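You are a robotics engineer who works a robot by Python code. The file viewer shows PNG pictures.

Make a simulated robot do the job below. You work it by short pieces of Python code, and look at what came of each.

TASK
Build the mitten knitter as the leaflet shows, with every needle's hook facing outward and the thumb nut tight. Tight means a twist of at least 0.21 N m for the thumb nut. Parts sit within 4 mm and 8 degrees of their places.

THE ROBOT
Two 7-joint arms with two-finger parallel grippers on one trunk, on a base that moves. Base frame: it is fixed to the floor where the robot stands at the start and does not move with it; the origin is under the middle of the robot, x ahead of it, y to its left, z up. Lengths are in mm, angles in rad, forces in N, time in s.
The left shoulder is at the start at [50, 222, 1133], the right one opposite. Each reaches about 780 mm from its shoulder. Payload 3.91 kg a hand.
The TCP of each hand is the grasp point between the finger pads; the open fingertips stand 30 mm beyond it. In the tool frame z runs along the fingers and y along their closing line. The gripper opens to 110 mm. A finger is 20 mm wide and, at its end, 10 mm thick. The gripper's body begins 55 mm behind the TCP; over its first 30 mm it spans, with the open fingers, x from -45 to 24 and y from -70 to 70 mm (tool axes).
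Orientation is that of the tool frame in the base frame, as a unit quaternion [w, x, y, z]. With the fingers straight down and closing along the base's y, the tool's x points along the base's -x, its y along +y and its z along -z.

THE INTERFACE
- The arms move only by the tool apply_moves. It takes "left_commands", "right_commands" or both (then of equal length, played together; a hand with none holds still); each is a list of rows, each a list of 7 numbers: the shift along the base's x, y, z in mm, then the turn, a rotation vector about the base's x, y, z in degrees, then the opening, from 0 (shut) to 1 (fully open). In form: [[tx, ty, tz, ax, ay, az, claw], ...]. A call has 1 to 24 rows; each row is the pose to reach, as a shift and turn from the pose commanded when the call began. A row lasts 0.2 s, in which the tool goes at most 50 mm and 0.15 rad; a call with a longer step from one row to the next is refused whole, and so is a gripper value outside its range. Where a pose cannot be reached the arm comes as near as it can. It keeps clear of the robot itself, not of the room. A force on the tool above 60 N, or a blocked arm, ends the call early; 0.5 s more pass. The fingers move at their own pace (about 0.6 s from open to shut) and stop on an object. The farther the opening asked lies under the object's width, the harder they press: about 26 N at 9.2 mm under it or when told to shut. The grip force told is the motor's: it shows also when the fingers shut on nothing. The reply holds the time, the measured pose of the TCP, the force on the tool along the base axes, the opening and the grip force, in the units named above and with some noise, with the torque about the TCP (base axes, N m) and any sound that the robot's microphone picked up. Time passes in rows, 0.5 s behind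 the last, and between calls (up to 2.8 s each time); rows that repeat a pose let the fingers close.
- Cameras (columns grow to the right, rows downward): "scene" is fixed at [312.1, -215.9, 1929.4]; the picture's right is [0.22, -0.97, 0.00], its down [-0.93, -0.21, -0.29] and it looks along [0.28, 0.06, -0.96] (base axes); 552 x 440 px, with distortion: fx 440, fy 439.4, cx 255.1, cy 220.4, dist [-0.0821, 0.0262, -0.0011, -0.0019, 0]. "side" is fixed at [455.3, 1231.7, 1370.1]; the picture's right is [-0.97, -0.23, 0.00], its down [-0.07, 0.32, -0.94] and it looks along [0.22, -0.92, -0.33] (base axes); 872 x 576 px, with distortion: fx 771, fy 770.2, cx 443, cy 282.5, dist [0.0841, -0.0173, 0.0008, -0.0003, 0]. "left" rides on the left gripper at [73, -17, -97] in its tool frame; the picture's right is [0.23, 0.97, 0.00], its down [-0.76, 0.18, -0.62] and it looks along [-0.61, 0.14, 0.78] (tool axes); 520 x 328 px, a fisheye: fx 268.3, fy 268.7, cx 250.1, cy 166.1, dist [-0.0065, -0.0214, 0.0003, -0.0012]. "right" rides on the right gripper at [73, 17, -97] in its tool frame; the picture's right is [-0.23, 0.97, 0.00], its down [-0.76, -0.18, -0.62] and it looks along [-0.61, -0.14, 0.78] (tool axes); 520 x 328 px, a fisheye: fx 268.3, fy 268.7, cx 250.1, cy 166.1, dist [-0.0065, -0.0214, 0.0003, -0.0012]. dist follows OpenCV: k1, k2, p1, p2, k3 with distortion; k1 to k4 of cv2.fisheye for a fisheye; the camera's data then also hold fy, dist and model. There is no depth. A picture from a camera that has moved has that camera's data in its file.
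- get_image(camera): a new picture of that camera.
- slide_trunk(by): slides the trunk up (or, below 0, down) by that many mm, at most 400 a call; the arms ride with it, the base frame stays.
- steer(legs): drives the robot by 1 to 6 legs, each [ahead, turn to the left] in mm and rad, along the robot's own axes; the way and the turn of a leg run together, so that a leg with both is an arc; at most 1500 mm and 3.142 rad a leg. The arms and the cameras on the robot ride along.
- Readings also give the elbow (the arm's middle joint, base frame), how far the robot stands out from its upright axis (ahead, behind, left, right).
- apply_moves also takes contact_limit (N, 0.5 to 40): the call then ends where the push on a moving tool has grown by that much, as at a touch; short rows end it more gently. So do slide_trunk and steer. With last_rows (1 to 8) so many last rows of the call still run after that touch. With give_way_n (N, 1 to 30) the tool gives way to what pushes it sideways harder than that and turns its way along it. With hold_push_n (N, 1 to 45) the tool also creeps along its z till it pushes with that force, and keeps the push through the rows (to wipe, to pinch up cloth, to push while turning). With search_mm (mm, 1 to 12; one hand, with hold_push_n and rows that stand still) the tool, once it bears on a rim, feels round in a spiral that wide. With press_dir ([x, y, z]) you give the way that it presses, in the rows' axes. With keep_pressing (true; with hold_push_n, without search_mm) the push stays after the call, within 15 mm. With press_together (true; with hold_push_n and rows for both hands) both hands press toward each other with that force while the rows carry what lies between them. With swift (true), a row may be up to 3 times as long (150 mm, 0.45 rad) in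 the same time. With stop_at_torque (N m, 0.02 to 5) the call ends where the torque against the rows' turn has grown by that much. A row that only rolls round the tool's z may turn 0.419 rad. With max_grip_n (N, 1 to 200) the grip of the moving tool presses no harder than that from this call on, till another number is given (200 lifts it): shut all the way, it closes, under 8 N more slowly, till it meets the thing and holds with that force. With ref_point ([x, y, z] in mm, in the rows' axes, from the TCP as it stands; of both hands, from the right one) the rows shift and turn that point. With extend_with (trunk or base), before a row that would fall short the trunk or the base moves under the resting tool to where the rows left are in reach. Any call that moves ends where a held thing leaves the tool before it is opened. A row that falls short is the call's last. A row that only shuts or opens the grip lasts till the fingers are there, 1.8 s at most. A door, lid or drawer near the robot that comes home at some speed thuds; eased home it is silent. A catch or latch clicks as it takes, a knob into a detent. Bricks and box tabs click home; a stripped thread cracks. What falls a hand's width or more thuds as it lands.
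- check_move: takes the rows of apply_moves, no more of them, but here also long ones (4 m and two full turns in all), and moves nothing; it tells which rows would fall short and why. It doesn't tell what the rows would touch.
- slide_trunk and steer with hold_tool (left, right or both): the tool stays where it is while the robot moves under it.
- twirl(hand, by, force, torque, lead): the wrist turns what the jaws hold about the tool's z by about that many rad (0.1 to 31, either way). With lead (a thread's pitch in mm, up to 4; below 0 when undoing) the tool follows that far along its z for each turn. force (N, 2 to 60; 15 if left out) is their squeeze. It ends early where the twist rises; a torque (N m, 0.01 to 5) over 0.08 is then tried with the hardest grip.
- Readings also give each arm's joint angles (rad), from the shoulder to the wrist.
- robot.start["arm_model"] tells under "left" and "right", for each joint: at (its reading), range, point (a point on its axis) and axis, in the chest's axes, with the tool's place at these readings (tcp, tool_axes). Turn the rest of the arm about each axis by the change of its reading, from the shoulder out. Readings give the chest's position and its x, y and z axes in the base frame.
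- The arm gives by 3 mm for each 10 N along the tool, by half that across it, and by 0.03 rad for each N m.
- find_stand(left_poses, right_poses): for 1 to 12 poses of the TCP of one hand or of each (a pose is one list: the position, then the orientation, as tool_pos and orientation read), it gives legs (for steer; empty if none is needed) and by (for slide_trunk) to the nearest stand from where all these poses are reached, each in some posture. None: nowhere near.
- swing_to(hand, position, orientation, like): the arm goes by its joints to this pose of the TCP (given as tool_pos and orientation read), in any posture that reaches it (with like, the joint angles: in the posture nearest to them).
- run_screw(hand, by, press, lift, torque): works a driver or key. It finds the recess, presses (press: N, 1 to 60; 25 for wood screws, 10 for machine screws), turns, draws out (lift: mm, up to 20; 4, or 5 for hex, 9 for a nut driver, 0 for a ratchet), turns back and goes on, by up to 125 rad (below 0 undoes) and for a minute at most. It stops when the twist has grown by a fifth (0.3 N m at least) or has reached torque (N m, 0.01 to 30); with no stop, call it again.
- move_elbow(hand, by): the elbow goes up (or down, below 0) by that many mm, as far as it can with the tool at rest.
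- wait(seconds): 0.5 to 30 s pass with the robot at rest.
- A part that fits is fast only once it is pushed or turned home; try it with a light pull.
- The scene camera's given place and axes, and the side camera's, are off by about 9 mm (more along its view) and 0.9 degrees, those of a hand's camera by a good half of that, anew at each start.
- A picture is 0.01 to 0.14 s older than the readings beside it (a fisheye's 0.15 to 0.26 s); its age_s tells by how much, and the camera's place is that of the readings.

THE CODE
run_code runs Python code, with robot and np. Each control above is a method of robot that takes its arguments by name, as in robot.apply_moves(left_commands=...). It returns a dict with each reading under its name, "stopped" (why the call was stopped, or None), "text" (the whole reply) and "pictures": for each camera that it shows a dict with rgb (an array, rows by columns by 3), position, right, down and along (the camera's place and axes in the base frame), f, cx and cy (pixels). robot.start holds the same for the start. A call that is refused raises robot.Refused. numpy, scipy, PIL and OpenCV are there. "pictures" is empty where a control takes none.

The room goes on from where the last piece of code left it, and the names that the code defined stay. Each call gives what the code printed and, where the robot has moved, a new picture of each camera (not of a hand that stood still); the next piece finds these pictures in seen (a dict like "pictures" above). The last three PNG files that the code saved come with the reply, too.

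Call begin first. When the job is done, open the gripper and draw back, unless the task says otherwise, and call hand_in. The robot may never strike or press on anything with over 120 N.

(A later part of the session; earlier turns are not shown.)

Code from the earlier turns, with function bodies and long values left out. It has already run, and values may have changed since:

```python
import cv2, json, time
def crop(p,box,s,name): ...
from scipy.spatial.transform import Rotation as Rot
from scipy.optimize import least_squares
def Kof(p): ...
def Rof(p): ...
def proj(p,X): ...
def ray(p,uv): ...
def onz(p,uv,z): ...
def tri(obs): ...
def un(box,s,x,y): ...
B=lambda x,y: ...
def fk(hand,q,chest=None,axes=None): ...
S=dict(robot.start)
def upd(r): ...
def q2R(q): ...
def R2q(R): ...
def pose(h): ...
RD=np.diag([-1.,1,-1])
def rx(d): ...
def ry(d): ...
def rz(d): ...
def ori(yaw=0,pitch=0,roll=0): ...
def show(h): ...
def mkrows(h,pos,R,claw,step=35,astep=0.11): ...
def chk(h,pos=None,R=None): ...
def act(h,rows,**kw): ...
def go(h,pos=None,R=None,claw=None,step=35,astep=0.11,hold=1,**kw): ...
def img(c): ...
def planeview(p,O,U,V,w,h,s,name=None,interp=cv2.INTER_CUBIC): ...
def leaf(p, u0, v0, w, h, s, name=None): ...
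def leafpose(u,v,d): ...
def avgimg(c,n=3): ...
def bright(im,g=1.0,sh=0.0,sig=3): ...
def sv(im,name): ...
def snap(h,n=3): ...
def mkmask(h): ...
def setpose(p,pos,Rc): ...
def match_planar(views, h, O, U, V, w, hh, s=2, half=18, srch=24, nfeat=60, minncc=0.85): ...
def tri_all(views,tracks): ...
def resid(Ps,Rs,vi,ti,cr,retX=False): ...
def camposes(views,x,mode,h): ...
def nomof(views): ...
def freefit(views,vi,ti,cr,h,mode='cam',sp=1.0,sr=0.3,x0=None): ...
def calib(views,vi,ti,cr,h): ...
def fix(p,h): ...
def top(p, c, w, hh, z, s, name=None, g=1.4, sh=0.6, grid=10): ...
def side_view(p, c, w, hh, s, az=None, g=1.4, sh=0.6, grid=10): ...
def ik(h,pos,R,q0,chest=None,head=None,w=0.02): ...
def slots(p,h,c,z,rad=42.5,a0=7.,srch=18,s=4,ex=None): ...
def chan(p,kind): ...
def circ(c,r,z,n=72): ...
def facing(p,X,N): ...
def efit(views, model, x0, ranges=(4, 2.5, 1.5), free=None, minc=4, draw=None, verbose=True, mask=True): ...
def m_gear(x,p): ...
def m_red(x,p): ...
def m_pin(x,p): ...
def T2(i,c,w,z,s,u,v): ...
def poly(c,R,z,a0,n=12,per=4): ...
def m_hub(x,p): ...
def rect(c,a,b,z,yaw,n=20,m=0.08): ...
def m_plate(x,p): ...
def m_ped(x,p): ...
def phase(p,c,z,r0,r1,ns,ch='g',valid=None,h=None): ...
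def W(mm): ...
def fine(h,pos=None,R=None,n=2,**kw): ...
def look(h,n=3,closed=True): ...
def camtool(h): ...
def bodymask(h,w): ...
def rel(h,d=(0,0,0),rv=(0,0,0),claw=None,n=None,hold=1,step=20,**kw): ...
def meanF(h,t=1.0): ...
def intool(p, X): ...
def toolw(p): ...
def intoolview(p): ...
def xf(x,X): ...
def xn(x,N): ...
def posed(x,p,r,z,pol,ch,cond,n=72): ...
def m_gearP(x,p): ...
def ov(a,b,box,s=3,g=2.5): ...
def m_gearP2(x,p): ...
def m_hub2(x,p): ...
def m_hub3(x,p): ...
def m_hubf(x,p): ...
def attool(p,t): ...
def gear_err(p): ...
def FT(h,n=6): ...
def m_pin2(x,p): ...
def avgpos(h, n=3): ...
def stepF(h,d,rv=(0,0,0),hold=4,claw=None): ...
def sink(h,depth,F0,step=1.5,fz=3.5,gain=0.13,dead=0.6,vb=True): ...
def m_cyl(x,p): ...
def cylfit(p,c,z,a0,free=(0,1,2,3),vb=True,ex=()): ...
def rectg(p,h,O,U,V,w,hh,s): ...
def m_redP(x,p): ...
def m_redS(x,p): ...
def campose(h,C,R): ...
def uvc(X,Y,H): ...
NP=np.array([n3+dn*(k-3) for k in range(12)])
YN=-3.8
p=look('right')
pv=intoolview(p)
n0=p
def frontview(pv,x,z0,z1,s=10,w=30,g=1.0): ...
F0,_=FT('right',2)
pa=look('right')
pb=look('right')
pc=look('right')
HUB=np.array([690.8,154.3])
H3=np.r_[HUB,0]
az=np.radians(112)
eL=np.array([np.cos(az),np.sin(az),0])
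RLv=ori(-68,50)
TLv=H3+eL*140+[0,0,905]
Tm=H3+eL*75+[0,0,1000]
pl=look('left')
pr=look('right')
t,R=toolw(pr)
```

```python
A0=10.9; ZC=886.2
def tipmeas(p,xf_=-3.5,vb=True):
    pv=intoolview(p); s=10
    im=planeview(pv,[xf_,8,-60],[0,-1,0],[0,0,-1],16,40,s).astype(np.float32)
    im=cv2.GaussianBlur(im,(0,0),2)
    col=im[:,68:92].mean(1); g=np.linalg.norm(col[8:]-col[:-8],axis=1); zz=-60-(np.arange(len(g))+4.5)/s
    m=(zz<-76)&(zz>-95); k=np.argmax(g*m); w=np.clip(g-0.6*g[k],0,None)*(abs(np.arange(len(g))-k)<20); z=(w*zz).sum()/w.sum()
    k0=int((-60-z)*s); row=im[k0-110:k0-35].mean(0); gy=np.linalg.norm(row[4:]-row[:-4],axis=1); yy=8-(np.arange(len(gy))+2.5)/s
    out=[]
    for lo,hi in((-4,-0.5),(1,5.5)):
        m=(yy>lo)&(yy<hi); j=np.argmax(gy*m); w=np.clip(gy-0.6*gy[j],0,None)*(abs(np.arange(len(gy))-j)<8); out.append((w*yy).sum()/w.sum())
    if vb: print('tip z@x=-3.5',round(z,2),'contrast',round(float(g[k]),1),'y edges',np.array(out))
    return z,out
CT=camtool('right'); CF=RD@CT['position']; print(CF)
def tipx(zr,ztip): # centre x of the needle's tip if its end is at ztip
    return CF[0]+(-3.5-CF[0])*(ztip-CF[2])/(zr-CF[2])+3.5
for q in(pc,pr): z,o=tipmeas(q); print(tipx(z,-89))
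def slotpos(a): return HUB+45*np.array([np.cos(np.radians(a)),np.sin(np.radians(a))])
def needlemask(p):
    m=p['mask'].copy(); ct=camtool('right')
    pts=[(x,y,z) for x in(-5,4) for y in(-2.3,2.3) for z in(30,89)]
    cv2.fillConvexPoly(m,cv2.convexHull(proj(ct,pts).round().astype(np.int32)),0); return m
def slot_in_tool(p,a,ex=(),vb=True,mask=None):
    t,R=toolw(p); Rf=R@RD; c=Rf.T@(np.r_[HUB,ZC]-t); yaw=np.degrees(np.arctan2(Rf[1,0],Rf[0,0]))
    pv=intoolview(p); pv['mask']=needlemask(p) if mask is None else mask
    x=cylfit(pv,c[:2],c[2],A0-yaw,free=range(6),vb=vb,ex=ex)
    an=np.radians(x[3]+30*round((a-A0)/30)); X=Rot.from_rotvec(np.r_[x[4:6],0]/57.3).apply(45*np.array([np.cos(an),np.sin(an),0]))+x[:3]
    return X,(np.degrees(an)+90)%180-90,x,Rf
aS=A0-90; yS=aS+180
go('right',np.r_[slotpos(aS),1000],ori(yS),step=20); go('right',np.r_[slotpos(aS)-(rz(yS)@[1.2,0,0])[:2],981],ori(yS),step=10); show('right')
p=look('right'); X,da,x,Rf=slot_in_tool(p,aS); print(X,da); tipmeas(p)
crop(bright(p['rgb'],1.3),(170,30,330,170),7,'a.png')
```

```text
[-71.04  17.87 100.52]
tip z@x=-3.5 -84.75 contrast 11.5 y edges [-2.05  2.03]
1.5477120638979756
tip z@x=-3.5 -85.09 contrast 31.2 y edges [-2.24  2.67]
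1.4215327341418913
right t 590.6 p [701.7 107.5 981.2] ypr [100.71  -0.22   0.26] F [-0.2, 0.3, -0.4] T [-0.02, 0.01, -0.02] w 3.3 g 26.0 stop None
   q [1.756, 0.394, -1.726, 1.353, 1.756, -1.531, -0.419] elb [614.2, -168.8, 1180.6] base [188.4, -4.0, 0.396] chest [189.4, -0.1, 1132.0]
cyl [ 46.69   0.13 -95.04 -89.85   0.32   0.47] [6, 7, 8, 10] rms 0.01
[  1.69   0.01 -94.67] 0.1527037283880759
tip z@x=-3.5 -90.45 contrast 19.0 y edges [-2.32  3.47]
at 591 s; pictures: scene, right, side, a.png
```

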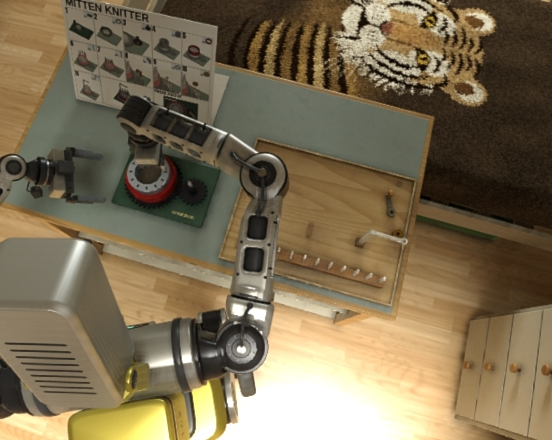

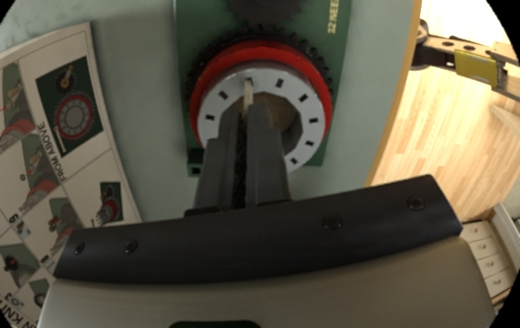

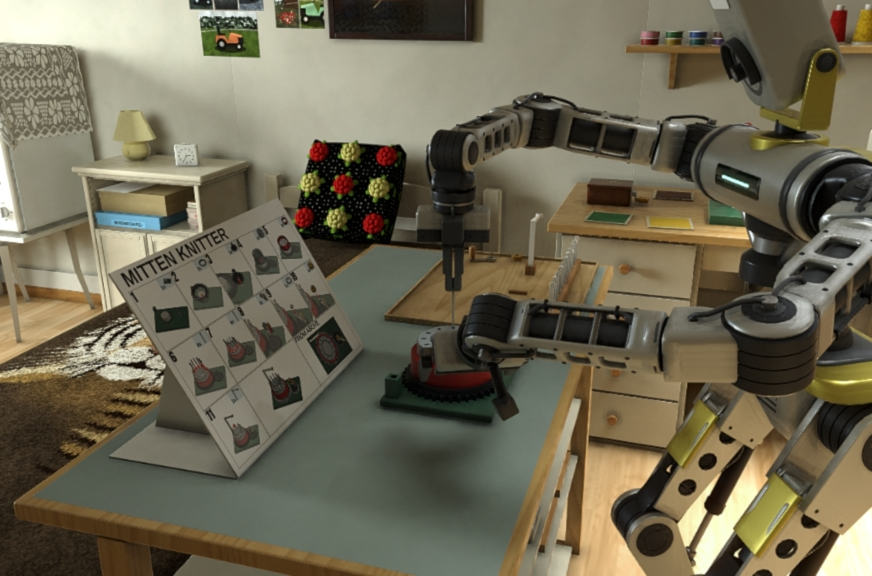

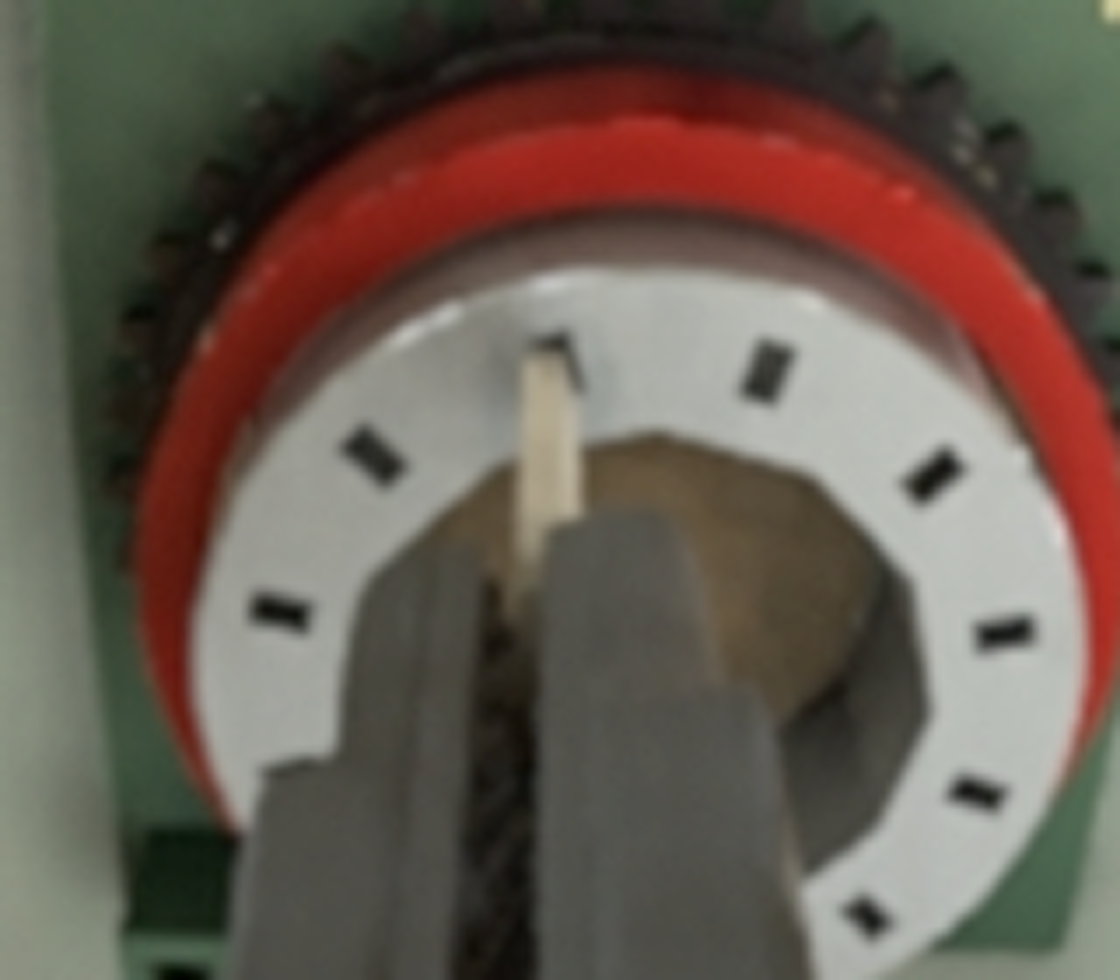

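```python
def needlemask(p):
    m=np.full((328,520),255,np.uint8)
    cv2.fillPoly(m,[np.array([(45,265),(62,222),(138,220),(260,200),(385,178),(455,168),(520,300),(520,328),(30,328)],np.int32),
       np.array([(192,216),(206,139),(217,137),(219,115),(226,107),(243,105),(243,78),(253,78),(254,102),(265,102),(271,109),(273,127),(279,128),(293,200)],np.int32)],0)
    m[:2]=0; return m
X,da,x,Rf=slot_in_tool(p,aS); print(X,da)
F0,_=FT('right',3); print(F0)
res=sink('right',4,F0,step=4); p=look('right'); X,da,x,Rf=slot_in_tool(p,aS); print(X,da)
res=sink('right',5,F0,step=1,fz=2); print(res); p=look('right'); X,da,x,Rf=slot_in_tool(p,aS); print(X,da)
crop(bright(p['rgb'],1.3),(170,30,330,170),7,'a.png')
pl=look('left'); sv(side_view(pl,np.r_[slotpos(aS),900],60,70,12,g=1.5),'b.png')
```

```text
cyl [ 46.73   0.15 -94.82 -89.81   0.2   -0.02] [5, 6, 7, 8, 10] rms 0.04
[  1.73  -0.   -94.84] 0.19245972024668845
[-0.06  0.08  0.15]
  4 [699.  107.5 977.5] [-0.06  0.02 -0.38] [ 0.03  0.01 -0.03]
cyl [ 47.     0.26 -91.03 -89.8   -0.39  -0.38] [5, 6, 7, 8, 10] rms 0.05
[  2.     0.1  -91.33] 0.1956538355449311
  5 [699.7 107.6 973.2] [ 0.08 -0.15 -0.08] [-0.01  0.04 -0.03]
(True, 5, array([ 0.08, -0.15, -0.08]), array([0., 0.]))
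cyl [ 46.11   0.08 -84.11 -89.81  -0.94   0.36] [5, 6, 7, 8] rms 0.03
[  1.12  -0.07 -83.82] 0.18970841801609595
at 601 s; pictures: scene, right, side, a.png, b.png
```

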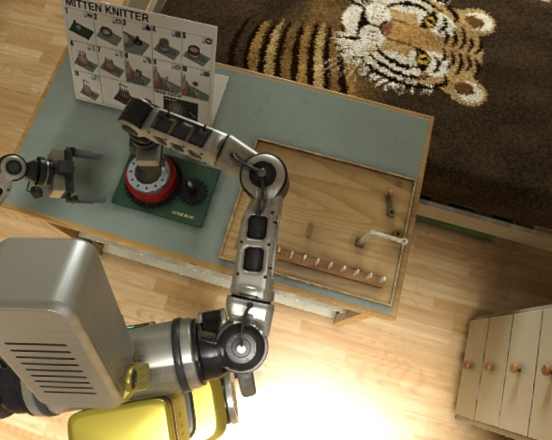

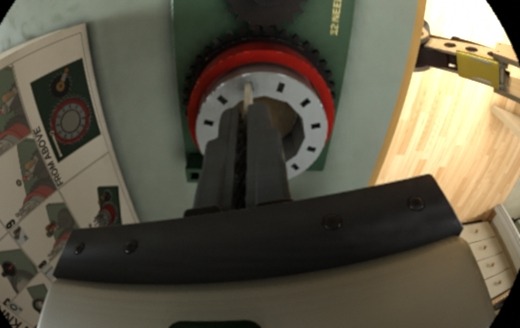

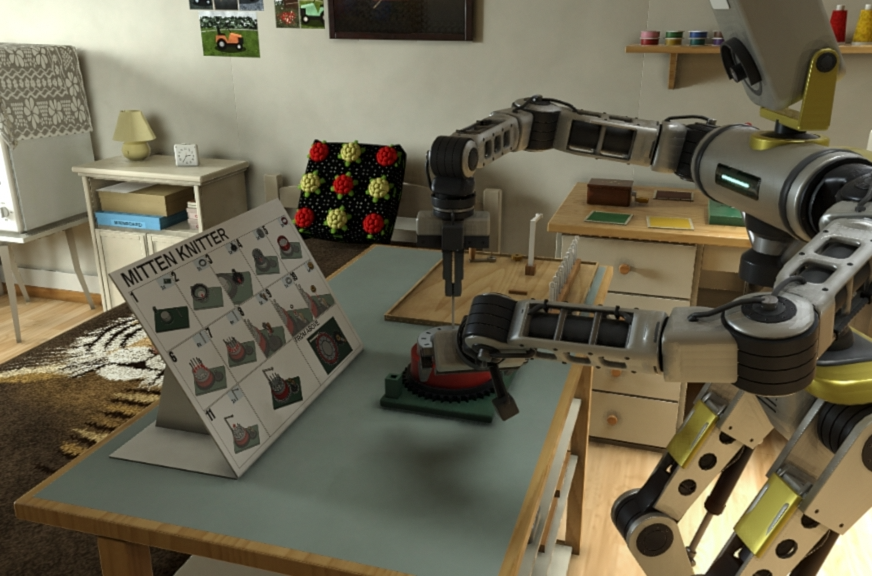

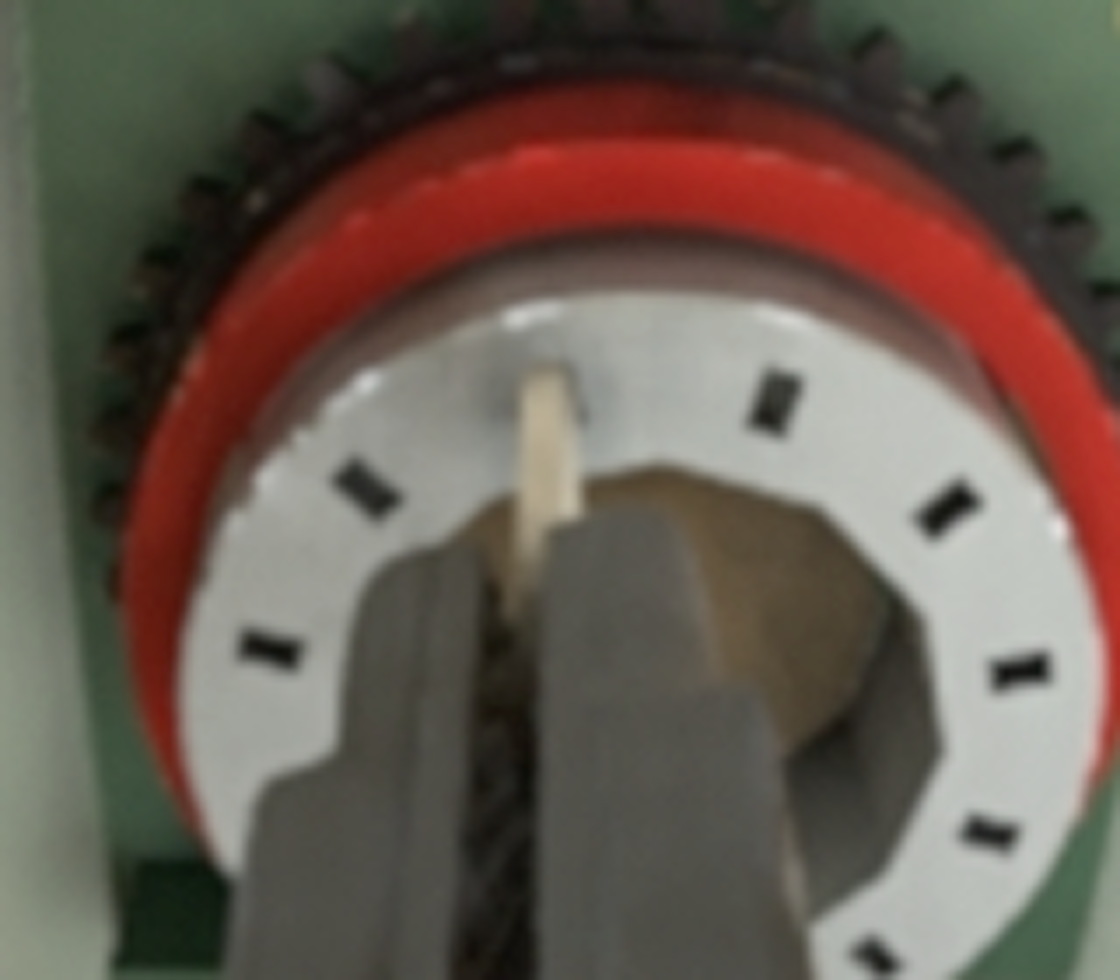

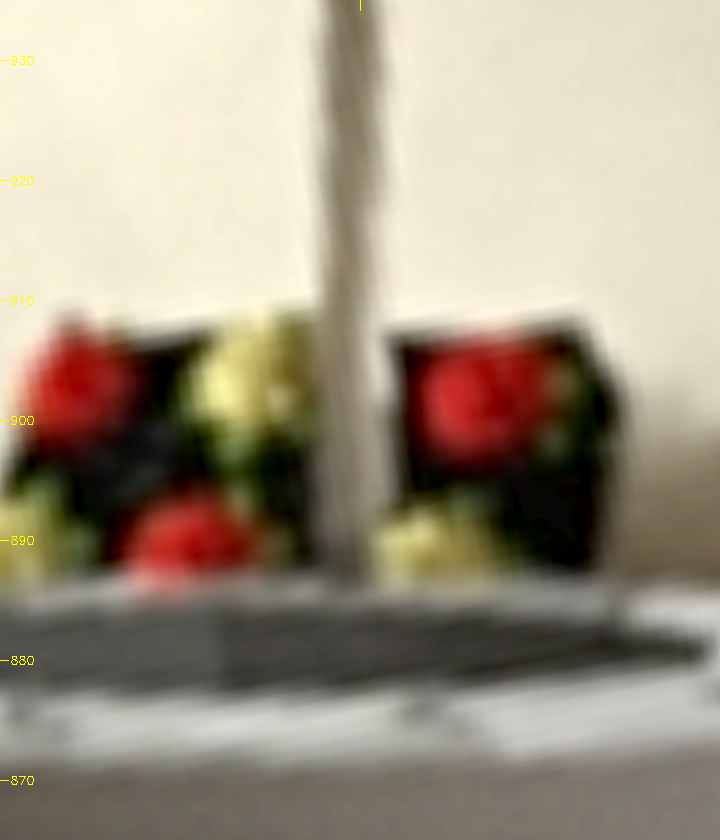

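```python
res=sink('right',52,F0,step=2,fz=3); print(res); show('right')
p=look('right'); X,da,x,Rf=slot_in_tool(p,aS); print(X,da)
crop(bright(p['rgb'],1.3),(150,30,370,220),5,'a.png')
pl=look('left'); sv(side_view(pl,np.r_[slotpos(aS),910],60,70,12,g=1.5),'b.png')
```

```text
40 [700.5 109.8 933.1] [-0.24 -0.64  3.15] [-0.04 -0.02  0.02]
   relieved [700.5 109.9 933.1] [-0.13 -0.46  3.11]
(False, 40, array([-0.13, -0.46,  3.11]), array([-0.03, -0.08]))
right t 623.8 p [700.5 109.9 933.1] ypr [100.71  -0.22   0.26] F [-0.1, -0.6, 2.4] T [-0.04, -0.01, -0.03] w 3.3 g 25.8 stop None
   q [1.669, 0.394, -1.763, 1.36, 1.693, -1.443, -0.41] elb [617.6, -164.4, 1160.0] base [188.4, -4.0, 0.396] chest [188.9, -0.2, 1135.5]
cyl [ 46.08   0.42 -46.33 -89.56  -0.39   0.05] [5, 6, 7, 8] rms 0.03
[  1.08   0.08 -46.28] 0.4388634155596378
at 625 s; pictures: scene, right, side, a.png, b.png
```

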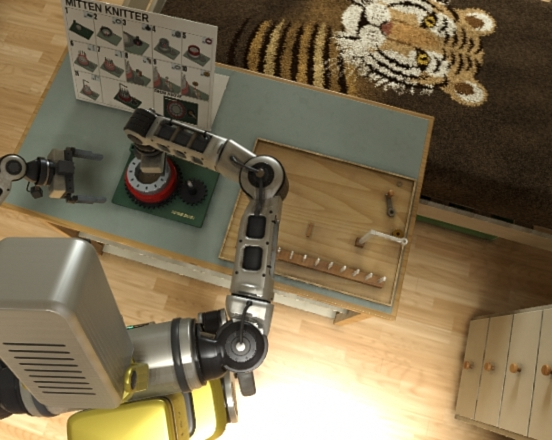

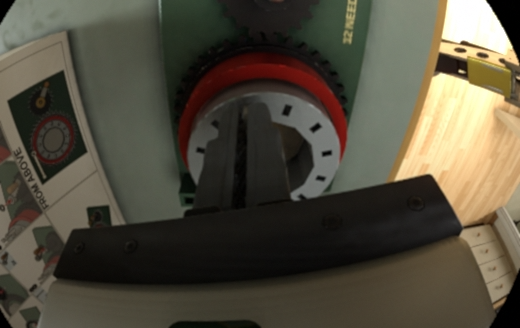

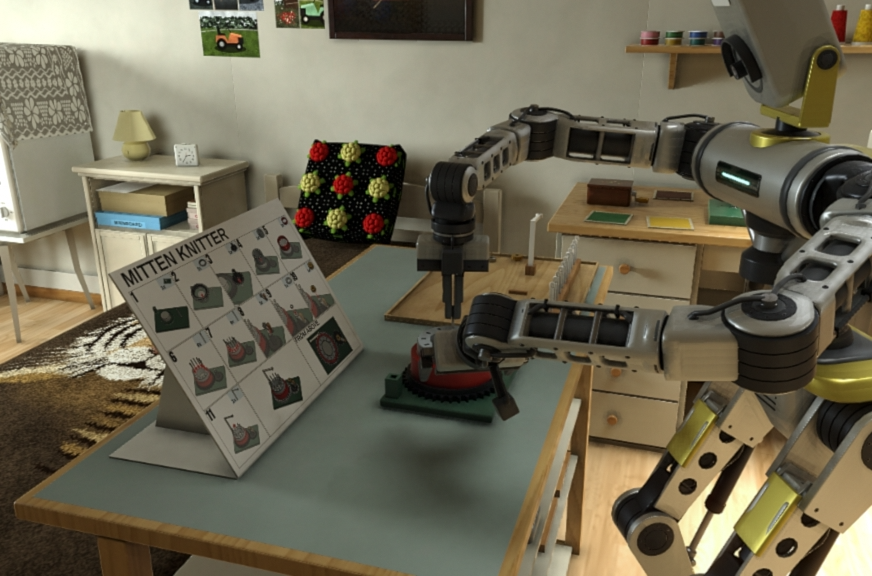

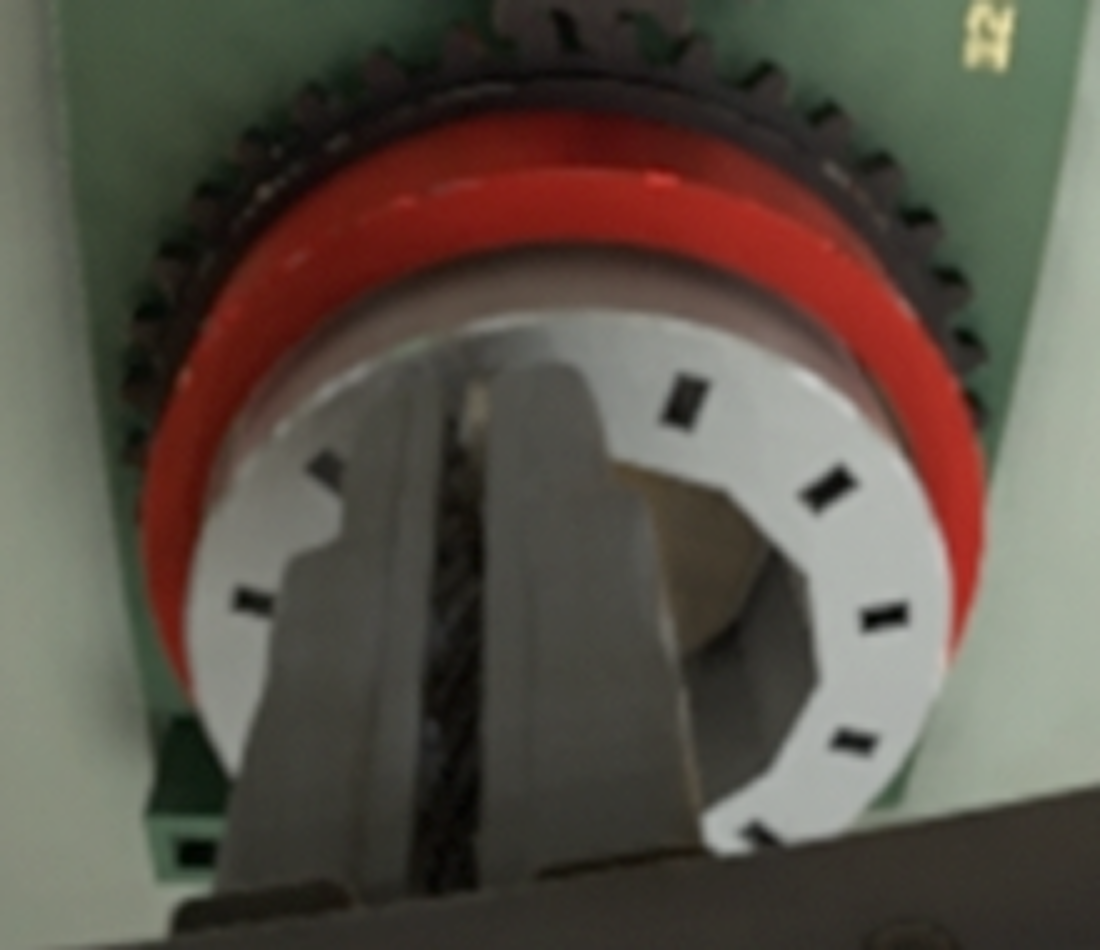

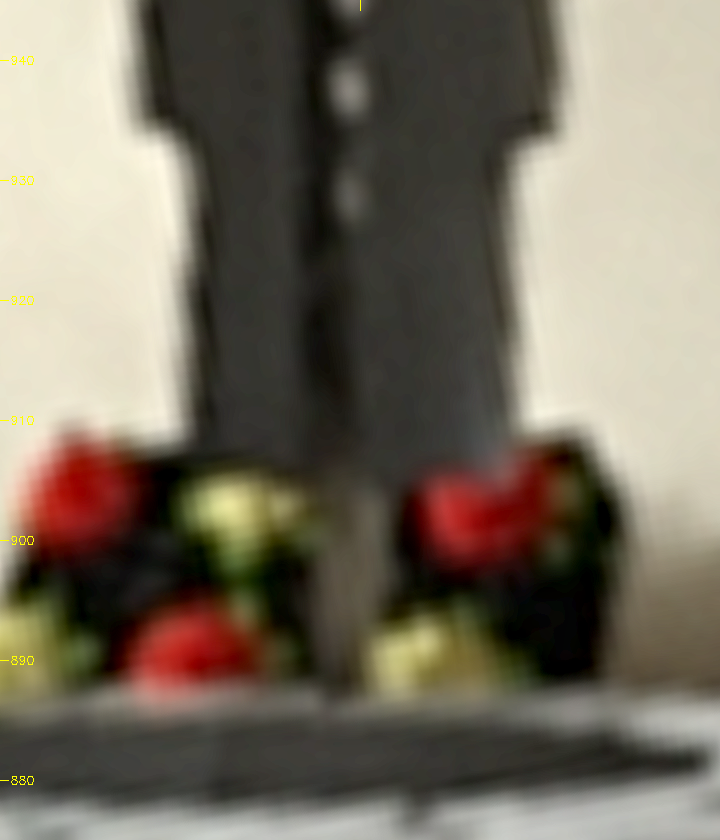

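```python
F,T=stepF('right',(0,0,-1.2)); print(pose('right')[0],F-F0)
rel('right',(0,0,2.2),n=1); rel('right',claw=W(7.5),n=1,hold=2); show('right')
rel('right',(0,0,32),step=6,contact_limit=4); p=look('right')
crop(bright(p['rgb'],1.3),(150,30,370,220),5,'a.png')
pl=look('left'); sv(side_view(pl,np.r_[slotpos(aS),910],60,70,12,g=1.5),'b.png')
DONE=[aS]
```

```text
[700.1 109.9 933. ] [ 0.41 -0.73  5.48]
right t 627.4 p [699.9 108.4 932.7] ypr [100.71  -0.22   0.26] F [0.6, -0.4, -0.4] T [0.03, 0.04, 0.0] w 8.6 g 0.1 stop None
   q [1.667, 0.394, -1.763, 1.361, 1.691, -1.442, -0.408] elb [616.6, -166.6, 1157.4] base [188.4, -4.0, 0.396] chest [189.2, -0.1, 1135.5]
at 630 s; pictures: scene, right, side, a.png, b.png
```

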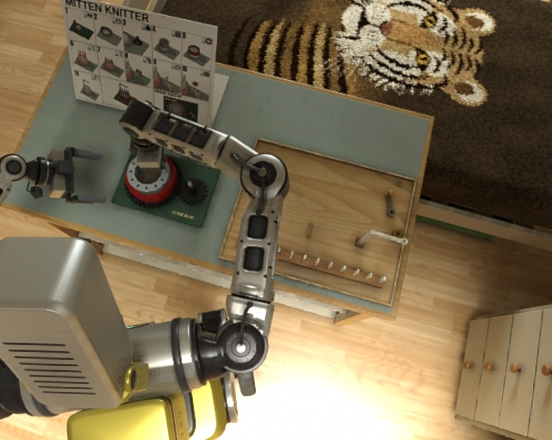

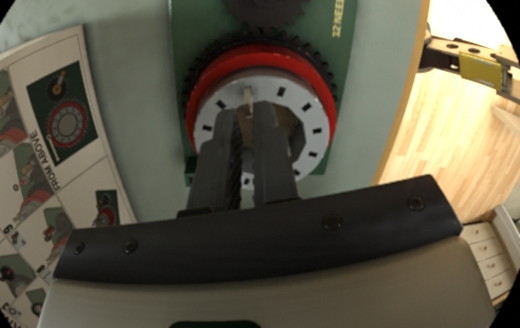

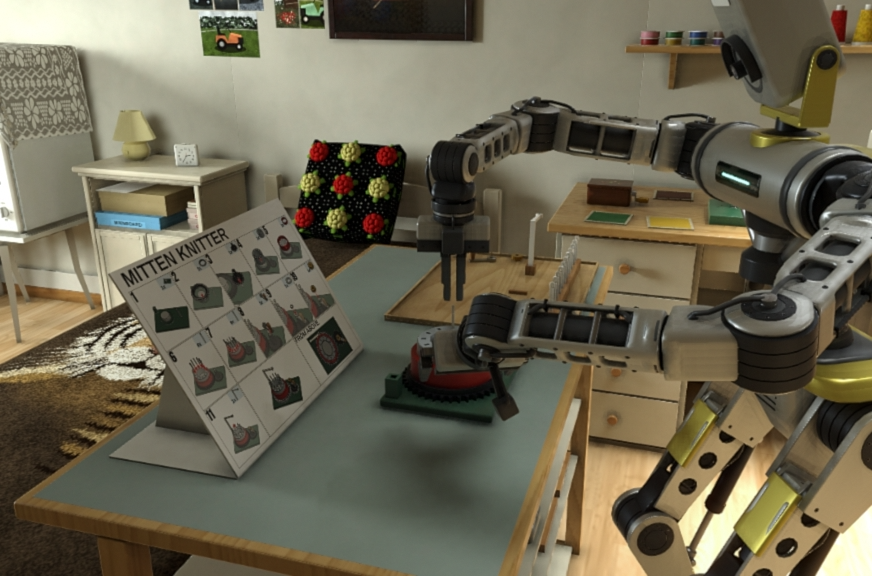

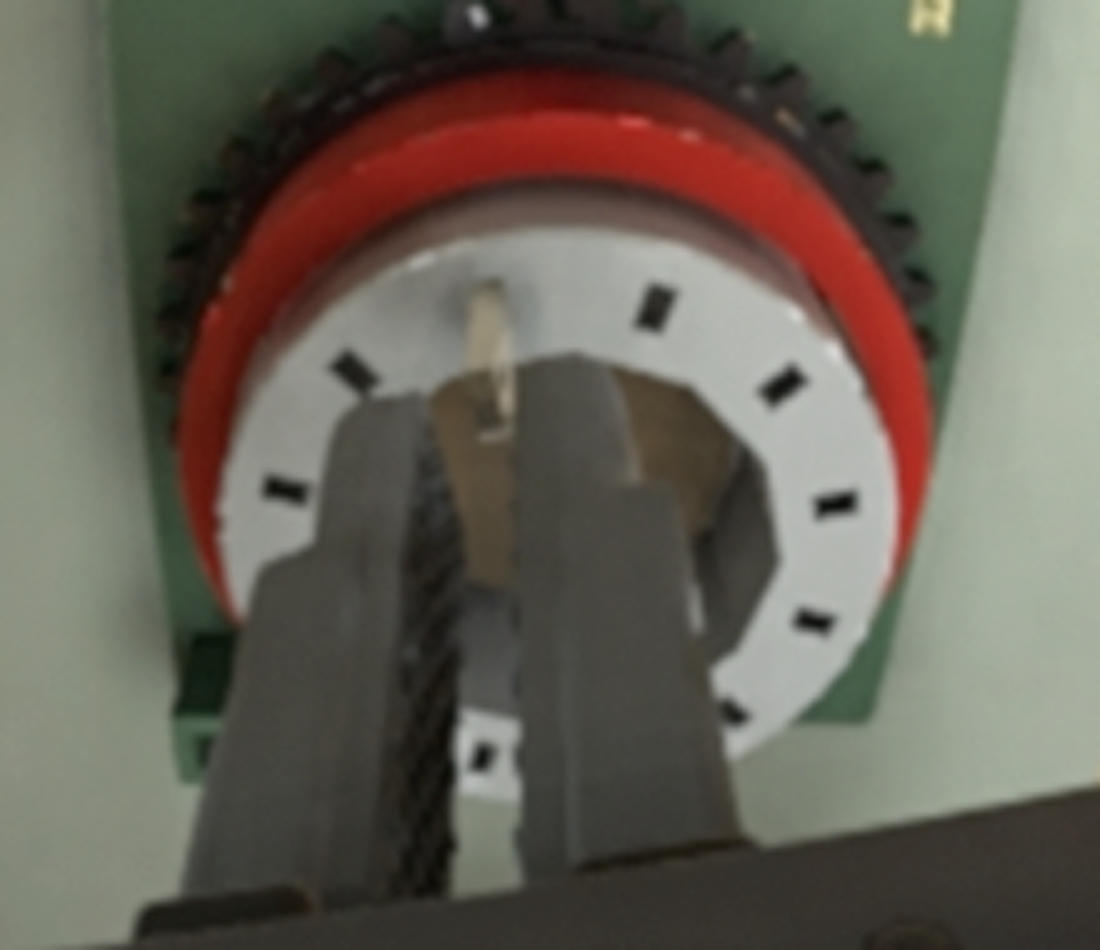

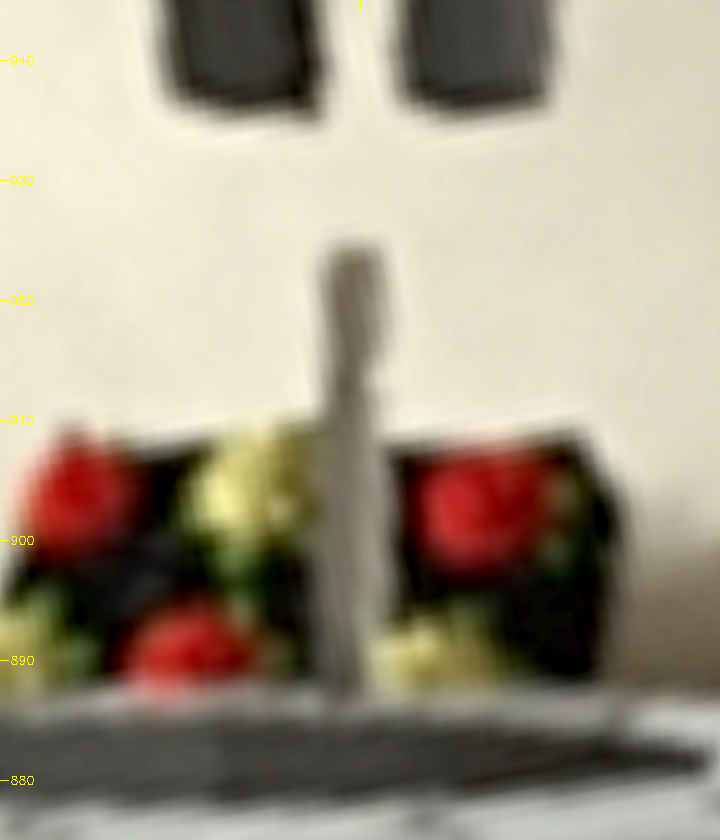

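```python
YAW={'v':100.9}
def goy(pos,yaw,claw=None,step=30,**kw):
    p0=pose('right')[0]; y0=YAW['v']; n=int(max(1,np.ceil(abs(yaw-y0)/110)))
    for i in range(1,n+1):
        P_=p0+(np.array(pos,float)-p0)*i/n; R=ori(y0+(yaw-y0)*i/n)
        c=chk('right',P_,R)
        if 'every' not in c: raise RuntimeError(c)
        r=go('right',P_,R,claw=claw,step=step,**kw); YAW['v']=y0+(yaw-y0)*i/n
        if r['stopped']: raise RuntimeError(r['stopped'])
ZT=1022
def needle_y(p):
    pv=intoolview(p); s=10; zt=885.5-toolw(p)[0][2]
    im=cv2.GaussianBlur(planeview(pv,[-3.5,7,zt-18],[0,-1,0],[0,0,-1],14,26,s).astype(np.float32),(0,0),2)
    v=(im[...,2]/np.maximum(im[...,0],1)).mean(0); v=v-np.minimum(v[:8].mean(),v[-8:].mean()); yy=7-(np.arange(len(v))+.5)/s
    on=v>0.5*v.max(); return yy[on].min(),yy[on].max()
print(needle_y(n0))
PK={}
def pick(k,flip=False):
    yw=YN+180*flip; P_=NP[k][:2]+[2.8,0.1]
    t=pose('right')[0]
    if t[2]<ZT-25: goy(np.r_[t[:2],ZT-20],YAW['v'])
    if t[1]>0: goy((615,0,ZT-15),YAW['v']+(yw-YAW['v'])*0.5,claw=W(15))
    goy(np.r_[P_,985],yw,claw=W(15)); goy(np.r_[P_,924],yw,step=15)
    p=look('right'); lo,hi=needle_y(p); dy=(lo+hi)/2-0.55; print('needle edges',round(lo,2),round(hi,2),'dy',round(dy,2))
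    im0=frontview(intoolview(p),-3.5,-100,-10,s=8)
    if not(3.5<hi-lo<8 and abs(dy)<3): sv(im0,'a.png'); raise RuntimeError('needle not clear')
    F0,_=FT('right',2); z0=toolw(p)[0][2]
    r=rel('right',rz(yw)@[0,dy,0]+[0,0,896-z0],step=7,contact_limit=3)
    if r['stopped']: raise RuntimeError('touched on the way down')
    rel('right',claw=0,n=1,hold=3); dF=meanF('right')-F0; pb=look('right',1); zg=toolw(pb)[0][2]; print('grip',S['right_gripper_width'],dF,'z',round(zg,2))
    if not 2.5<S['right_gripper_width']<4.5: raise RuntimeError('bad grip')
    for i in range(3):
        F,T=stepF('right',np.r_[np.clip(dF[:2]*0.13,-.5,.5)*(np.linalg.norm(dF[:2])>0.6),2.]); dF=F-F0
        if np.linalg.norm(dF)>1.2: print('  lift',dF)
    r=rel('right',(0,0,22),step=4,contact_limit=5)
    if r['stopped']: raise RuntimeError('stuck in rack')
    rel('right',(0,0,ZT-924),step=20)
    PK.update(k=k,flip=flip,zg=zg,im0=im0)
def measure(yw):
    G=np.array([642,15.]); T=np.r_[G-(rz(yw)@[45,-11,0])[:2],ZT]
    if pose('right')[0][1]<-200: goy((590,-150,ZT),YAW['v']+(yw-YAW['v'])*0.3)
    goy(T,yw); p=look('right',4); z,ed=tipmeas(p)
    zt=-89-(PK['zg']-895.87)*0.6
    PK.update(zr=z,zt=zt,tx=tipx(z,zt),ty=ed[0]+2.15,im1=frontview(intoolview(p),-3.5,-100,-10,s=8,g=1.4)); print('tip',round(PK['tx'],2),round(PK['ty'],2),round(zt,2))
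pick(1,True); measure(A0+60); sv(np.hstack([PK['im0'],PK['im1']]),'a.png'); show('right')
```

```text
(np.float64(-2.25), np.float64(2.95))
needle edges -3.85 1.55 dy -1.7
grip 3.1 [ 0.47 -0.92  0.15] z 897.19
tip z@x=-3.5 -91.96 contrast 15.5 y edges [-2.58  2.67]
tip -0.76 -0.43 -89.79
right t 652.9 p [ 616.   -24.3 1022. ] ypr [70.88 -0.25  0.04] F [-0.6, 0.5, 1.0] T [-0.02, -0.01, 0.02] w 3.1 g 26.0 stop None
   q [1.792, 0.89, -1.585, 2.025, 1.768, -1.655, 0.305] elb [590.0, -309.0, 1183.1] base [188.4, -4.0, 0.396] chest [188.7, 0.4, 1141.9]
at 653 s; pictures: scene, right, side, a.png
```

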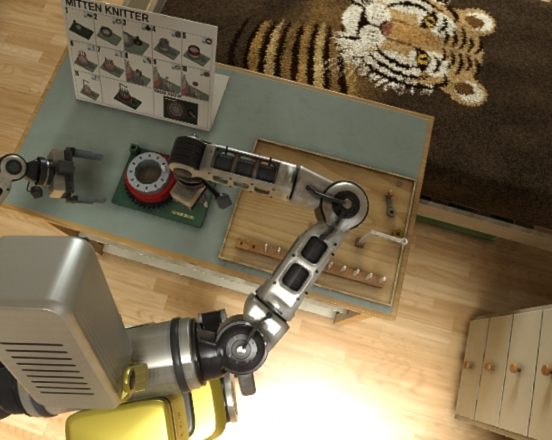

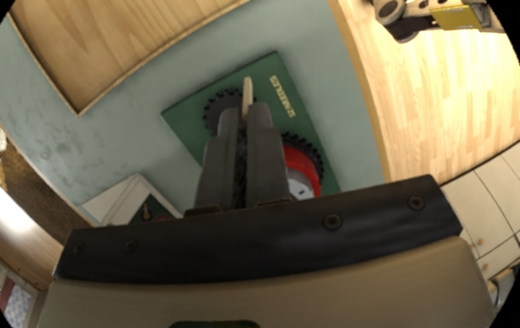

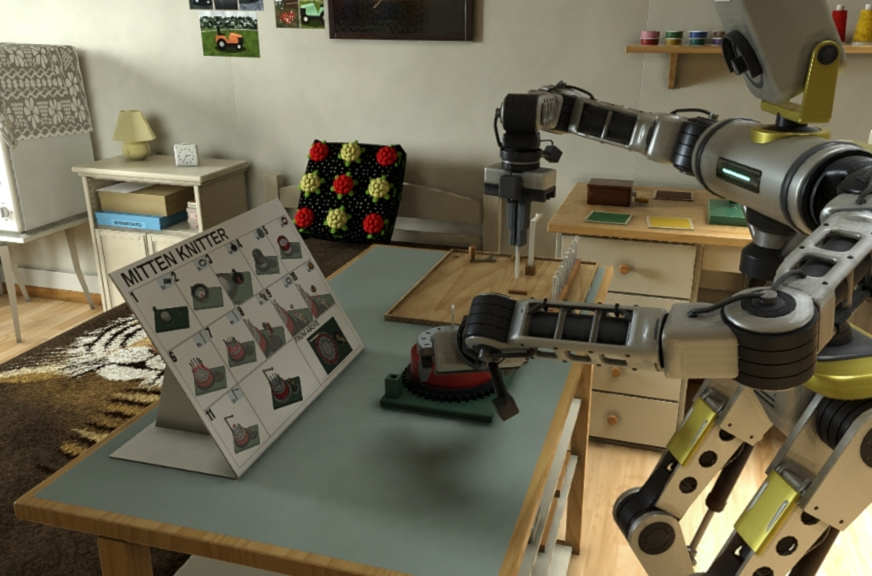

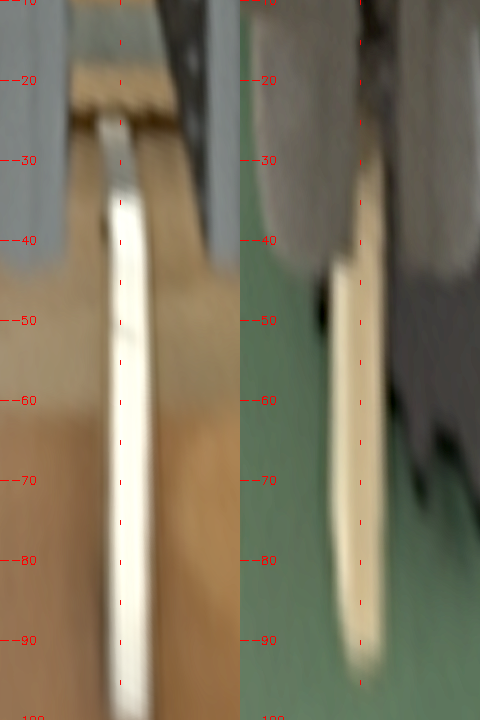

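```python
def scenemask(p):
    m=needlemask(p)
    for a in DONE:
        c=slotpos(a); R=rz(a); pts=[np.r_[c,0]+R@[x,y,z] for x in(-5,7) for y in(-3.2,3.2) for z in(ZC,926)]
        cv2.fillConvexPoly(m,cv2.convexHull(proj(p,pts).round().astype(np.int32)),0)
    return m
EB=dict(R=36.1,ro=55.0,dz=0.0)
def cylpose(p,a,vb=True,draw=None,use=None):
    # fit the cylinder centre (world frame of this picture), yaw/tilt known
    q=dict(p); q['mask']=scenemask(p); sl=slots(q,'right',HUB,ZC,rad=45,a0=A0,srch=4)
    kt=round((a-A0)/30)%12; filled=[round((d-A0)/30)%12 for d in DONE]
    sl={k:v for k,v in sl.items() if k not in filled and k!=kt}; ks=sorted(sl); xs=None
    if len(ks)>=3:
        U=np.array([sl[k] for k in ks]); an=np.radians(A0+30*np.array(ks))
        def f(y): return np.r_[(proj(p,y[:3]+45*np.stack([np.cos(an+y[3]/57.3),np.sin(an+y[3]/57.3),0*an],1))-U).ravel()/0.07,y[3]/0.15,(y[2]-ZC)/0.6]
        s=least_squares(f,np.r_[HUB,ZC,0],loss='soft_l1',f_scale=2); xs=s.x; rms=np.sqrt(np.mean(s.fun[:-2]**2))*.07
    def m_e(x,p):
        X,N=circ(x,EB['ro'],x[2]+EB['dz'],120); X2,N2=poly(x,EB['R'],x[2]+EB['dz'],A0+15,per=6)
        return [(X,N,-1,'b',np.ones(120,bool)),(X2,N2,1,'b',np.ones(72,bool))]
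    xe=efit([q],m_e,np.r_[HUB,ZC],ranges=(3,2,1.2),minc=5,verbose=False,draw=draw)
    if vb: print('   slots',ks,None if xs is None else (xs,round(rms,2)),'edges',xe)
    return xs,xe
def slot_tool(p,a,x):
    t,R=toolw(p); Rf=R@RD; da=x[3] if len(x)>3 else 0
    X=np.r_[x[:2]+45*np.array([np.cos(np.radians(a+da)),np.sin(np.radians(a+da))]),x[2]]
    return Rf.T@(X-t),Rf
def hover(a,yw):
    T=slotpos(a)-(rz(yw)@[PK['tx'],0,0])[:2]
    goy(np.r_[T,ZT],yw); goy(np.r_[T,ZC-PK['zt']+7],yw,step=10)
aS=A0+60; PK['ty']=-0.08; hover(aS,aS); show('right')
p=look('right'); xs,xe=cylpose(p,aS,draw='a.png'); print(slot_tool(p,aS,xs)[0],slot_tool(p,aS,xe)[0])
crop(bright(p['rgb'],1.3),(150,0,370,170),5,'b.png')
```

```text
right t 656.2 p [705.3 196.9 983.7] ypr [70.88  0.07  0.09] F [0.0, -0.2, 0.0] T [-0.04, 0.02, -0.01] w 3.1 g 25.7 stop None
   q [1.674, 0.063, -1.637, 0.915, 1.689, -1.585, 0.012] elb [597.5, -68.5, 1168.5] base [188.4, -4.0, 0.396] chest [189.5, -0.4, 1137.6]
   slots [0, 1, 3, 4, 11] (array([690.64, 153.49, 886.38,   0.28]), np.float64(0.04)) edges [690.65 153.5  885.74]
[ -1.3   -0.66 -97.16] [ -1.29  -0.89 -97.8 ]
at 657 s; pictures: scene, right, side, a.png, b.png
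```

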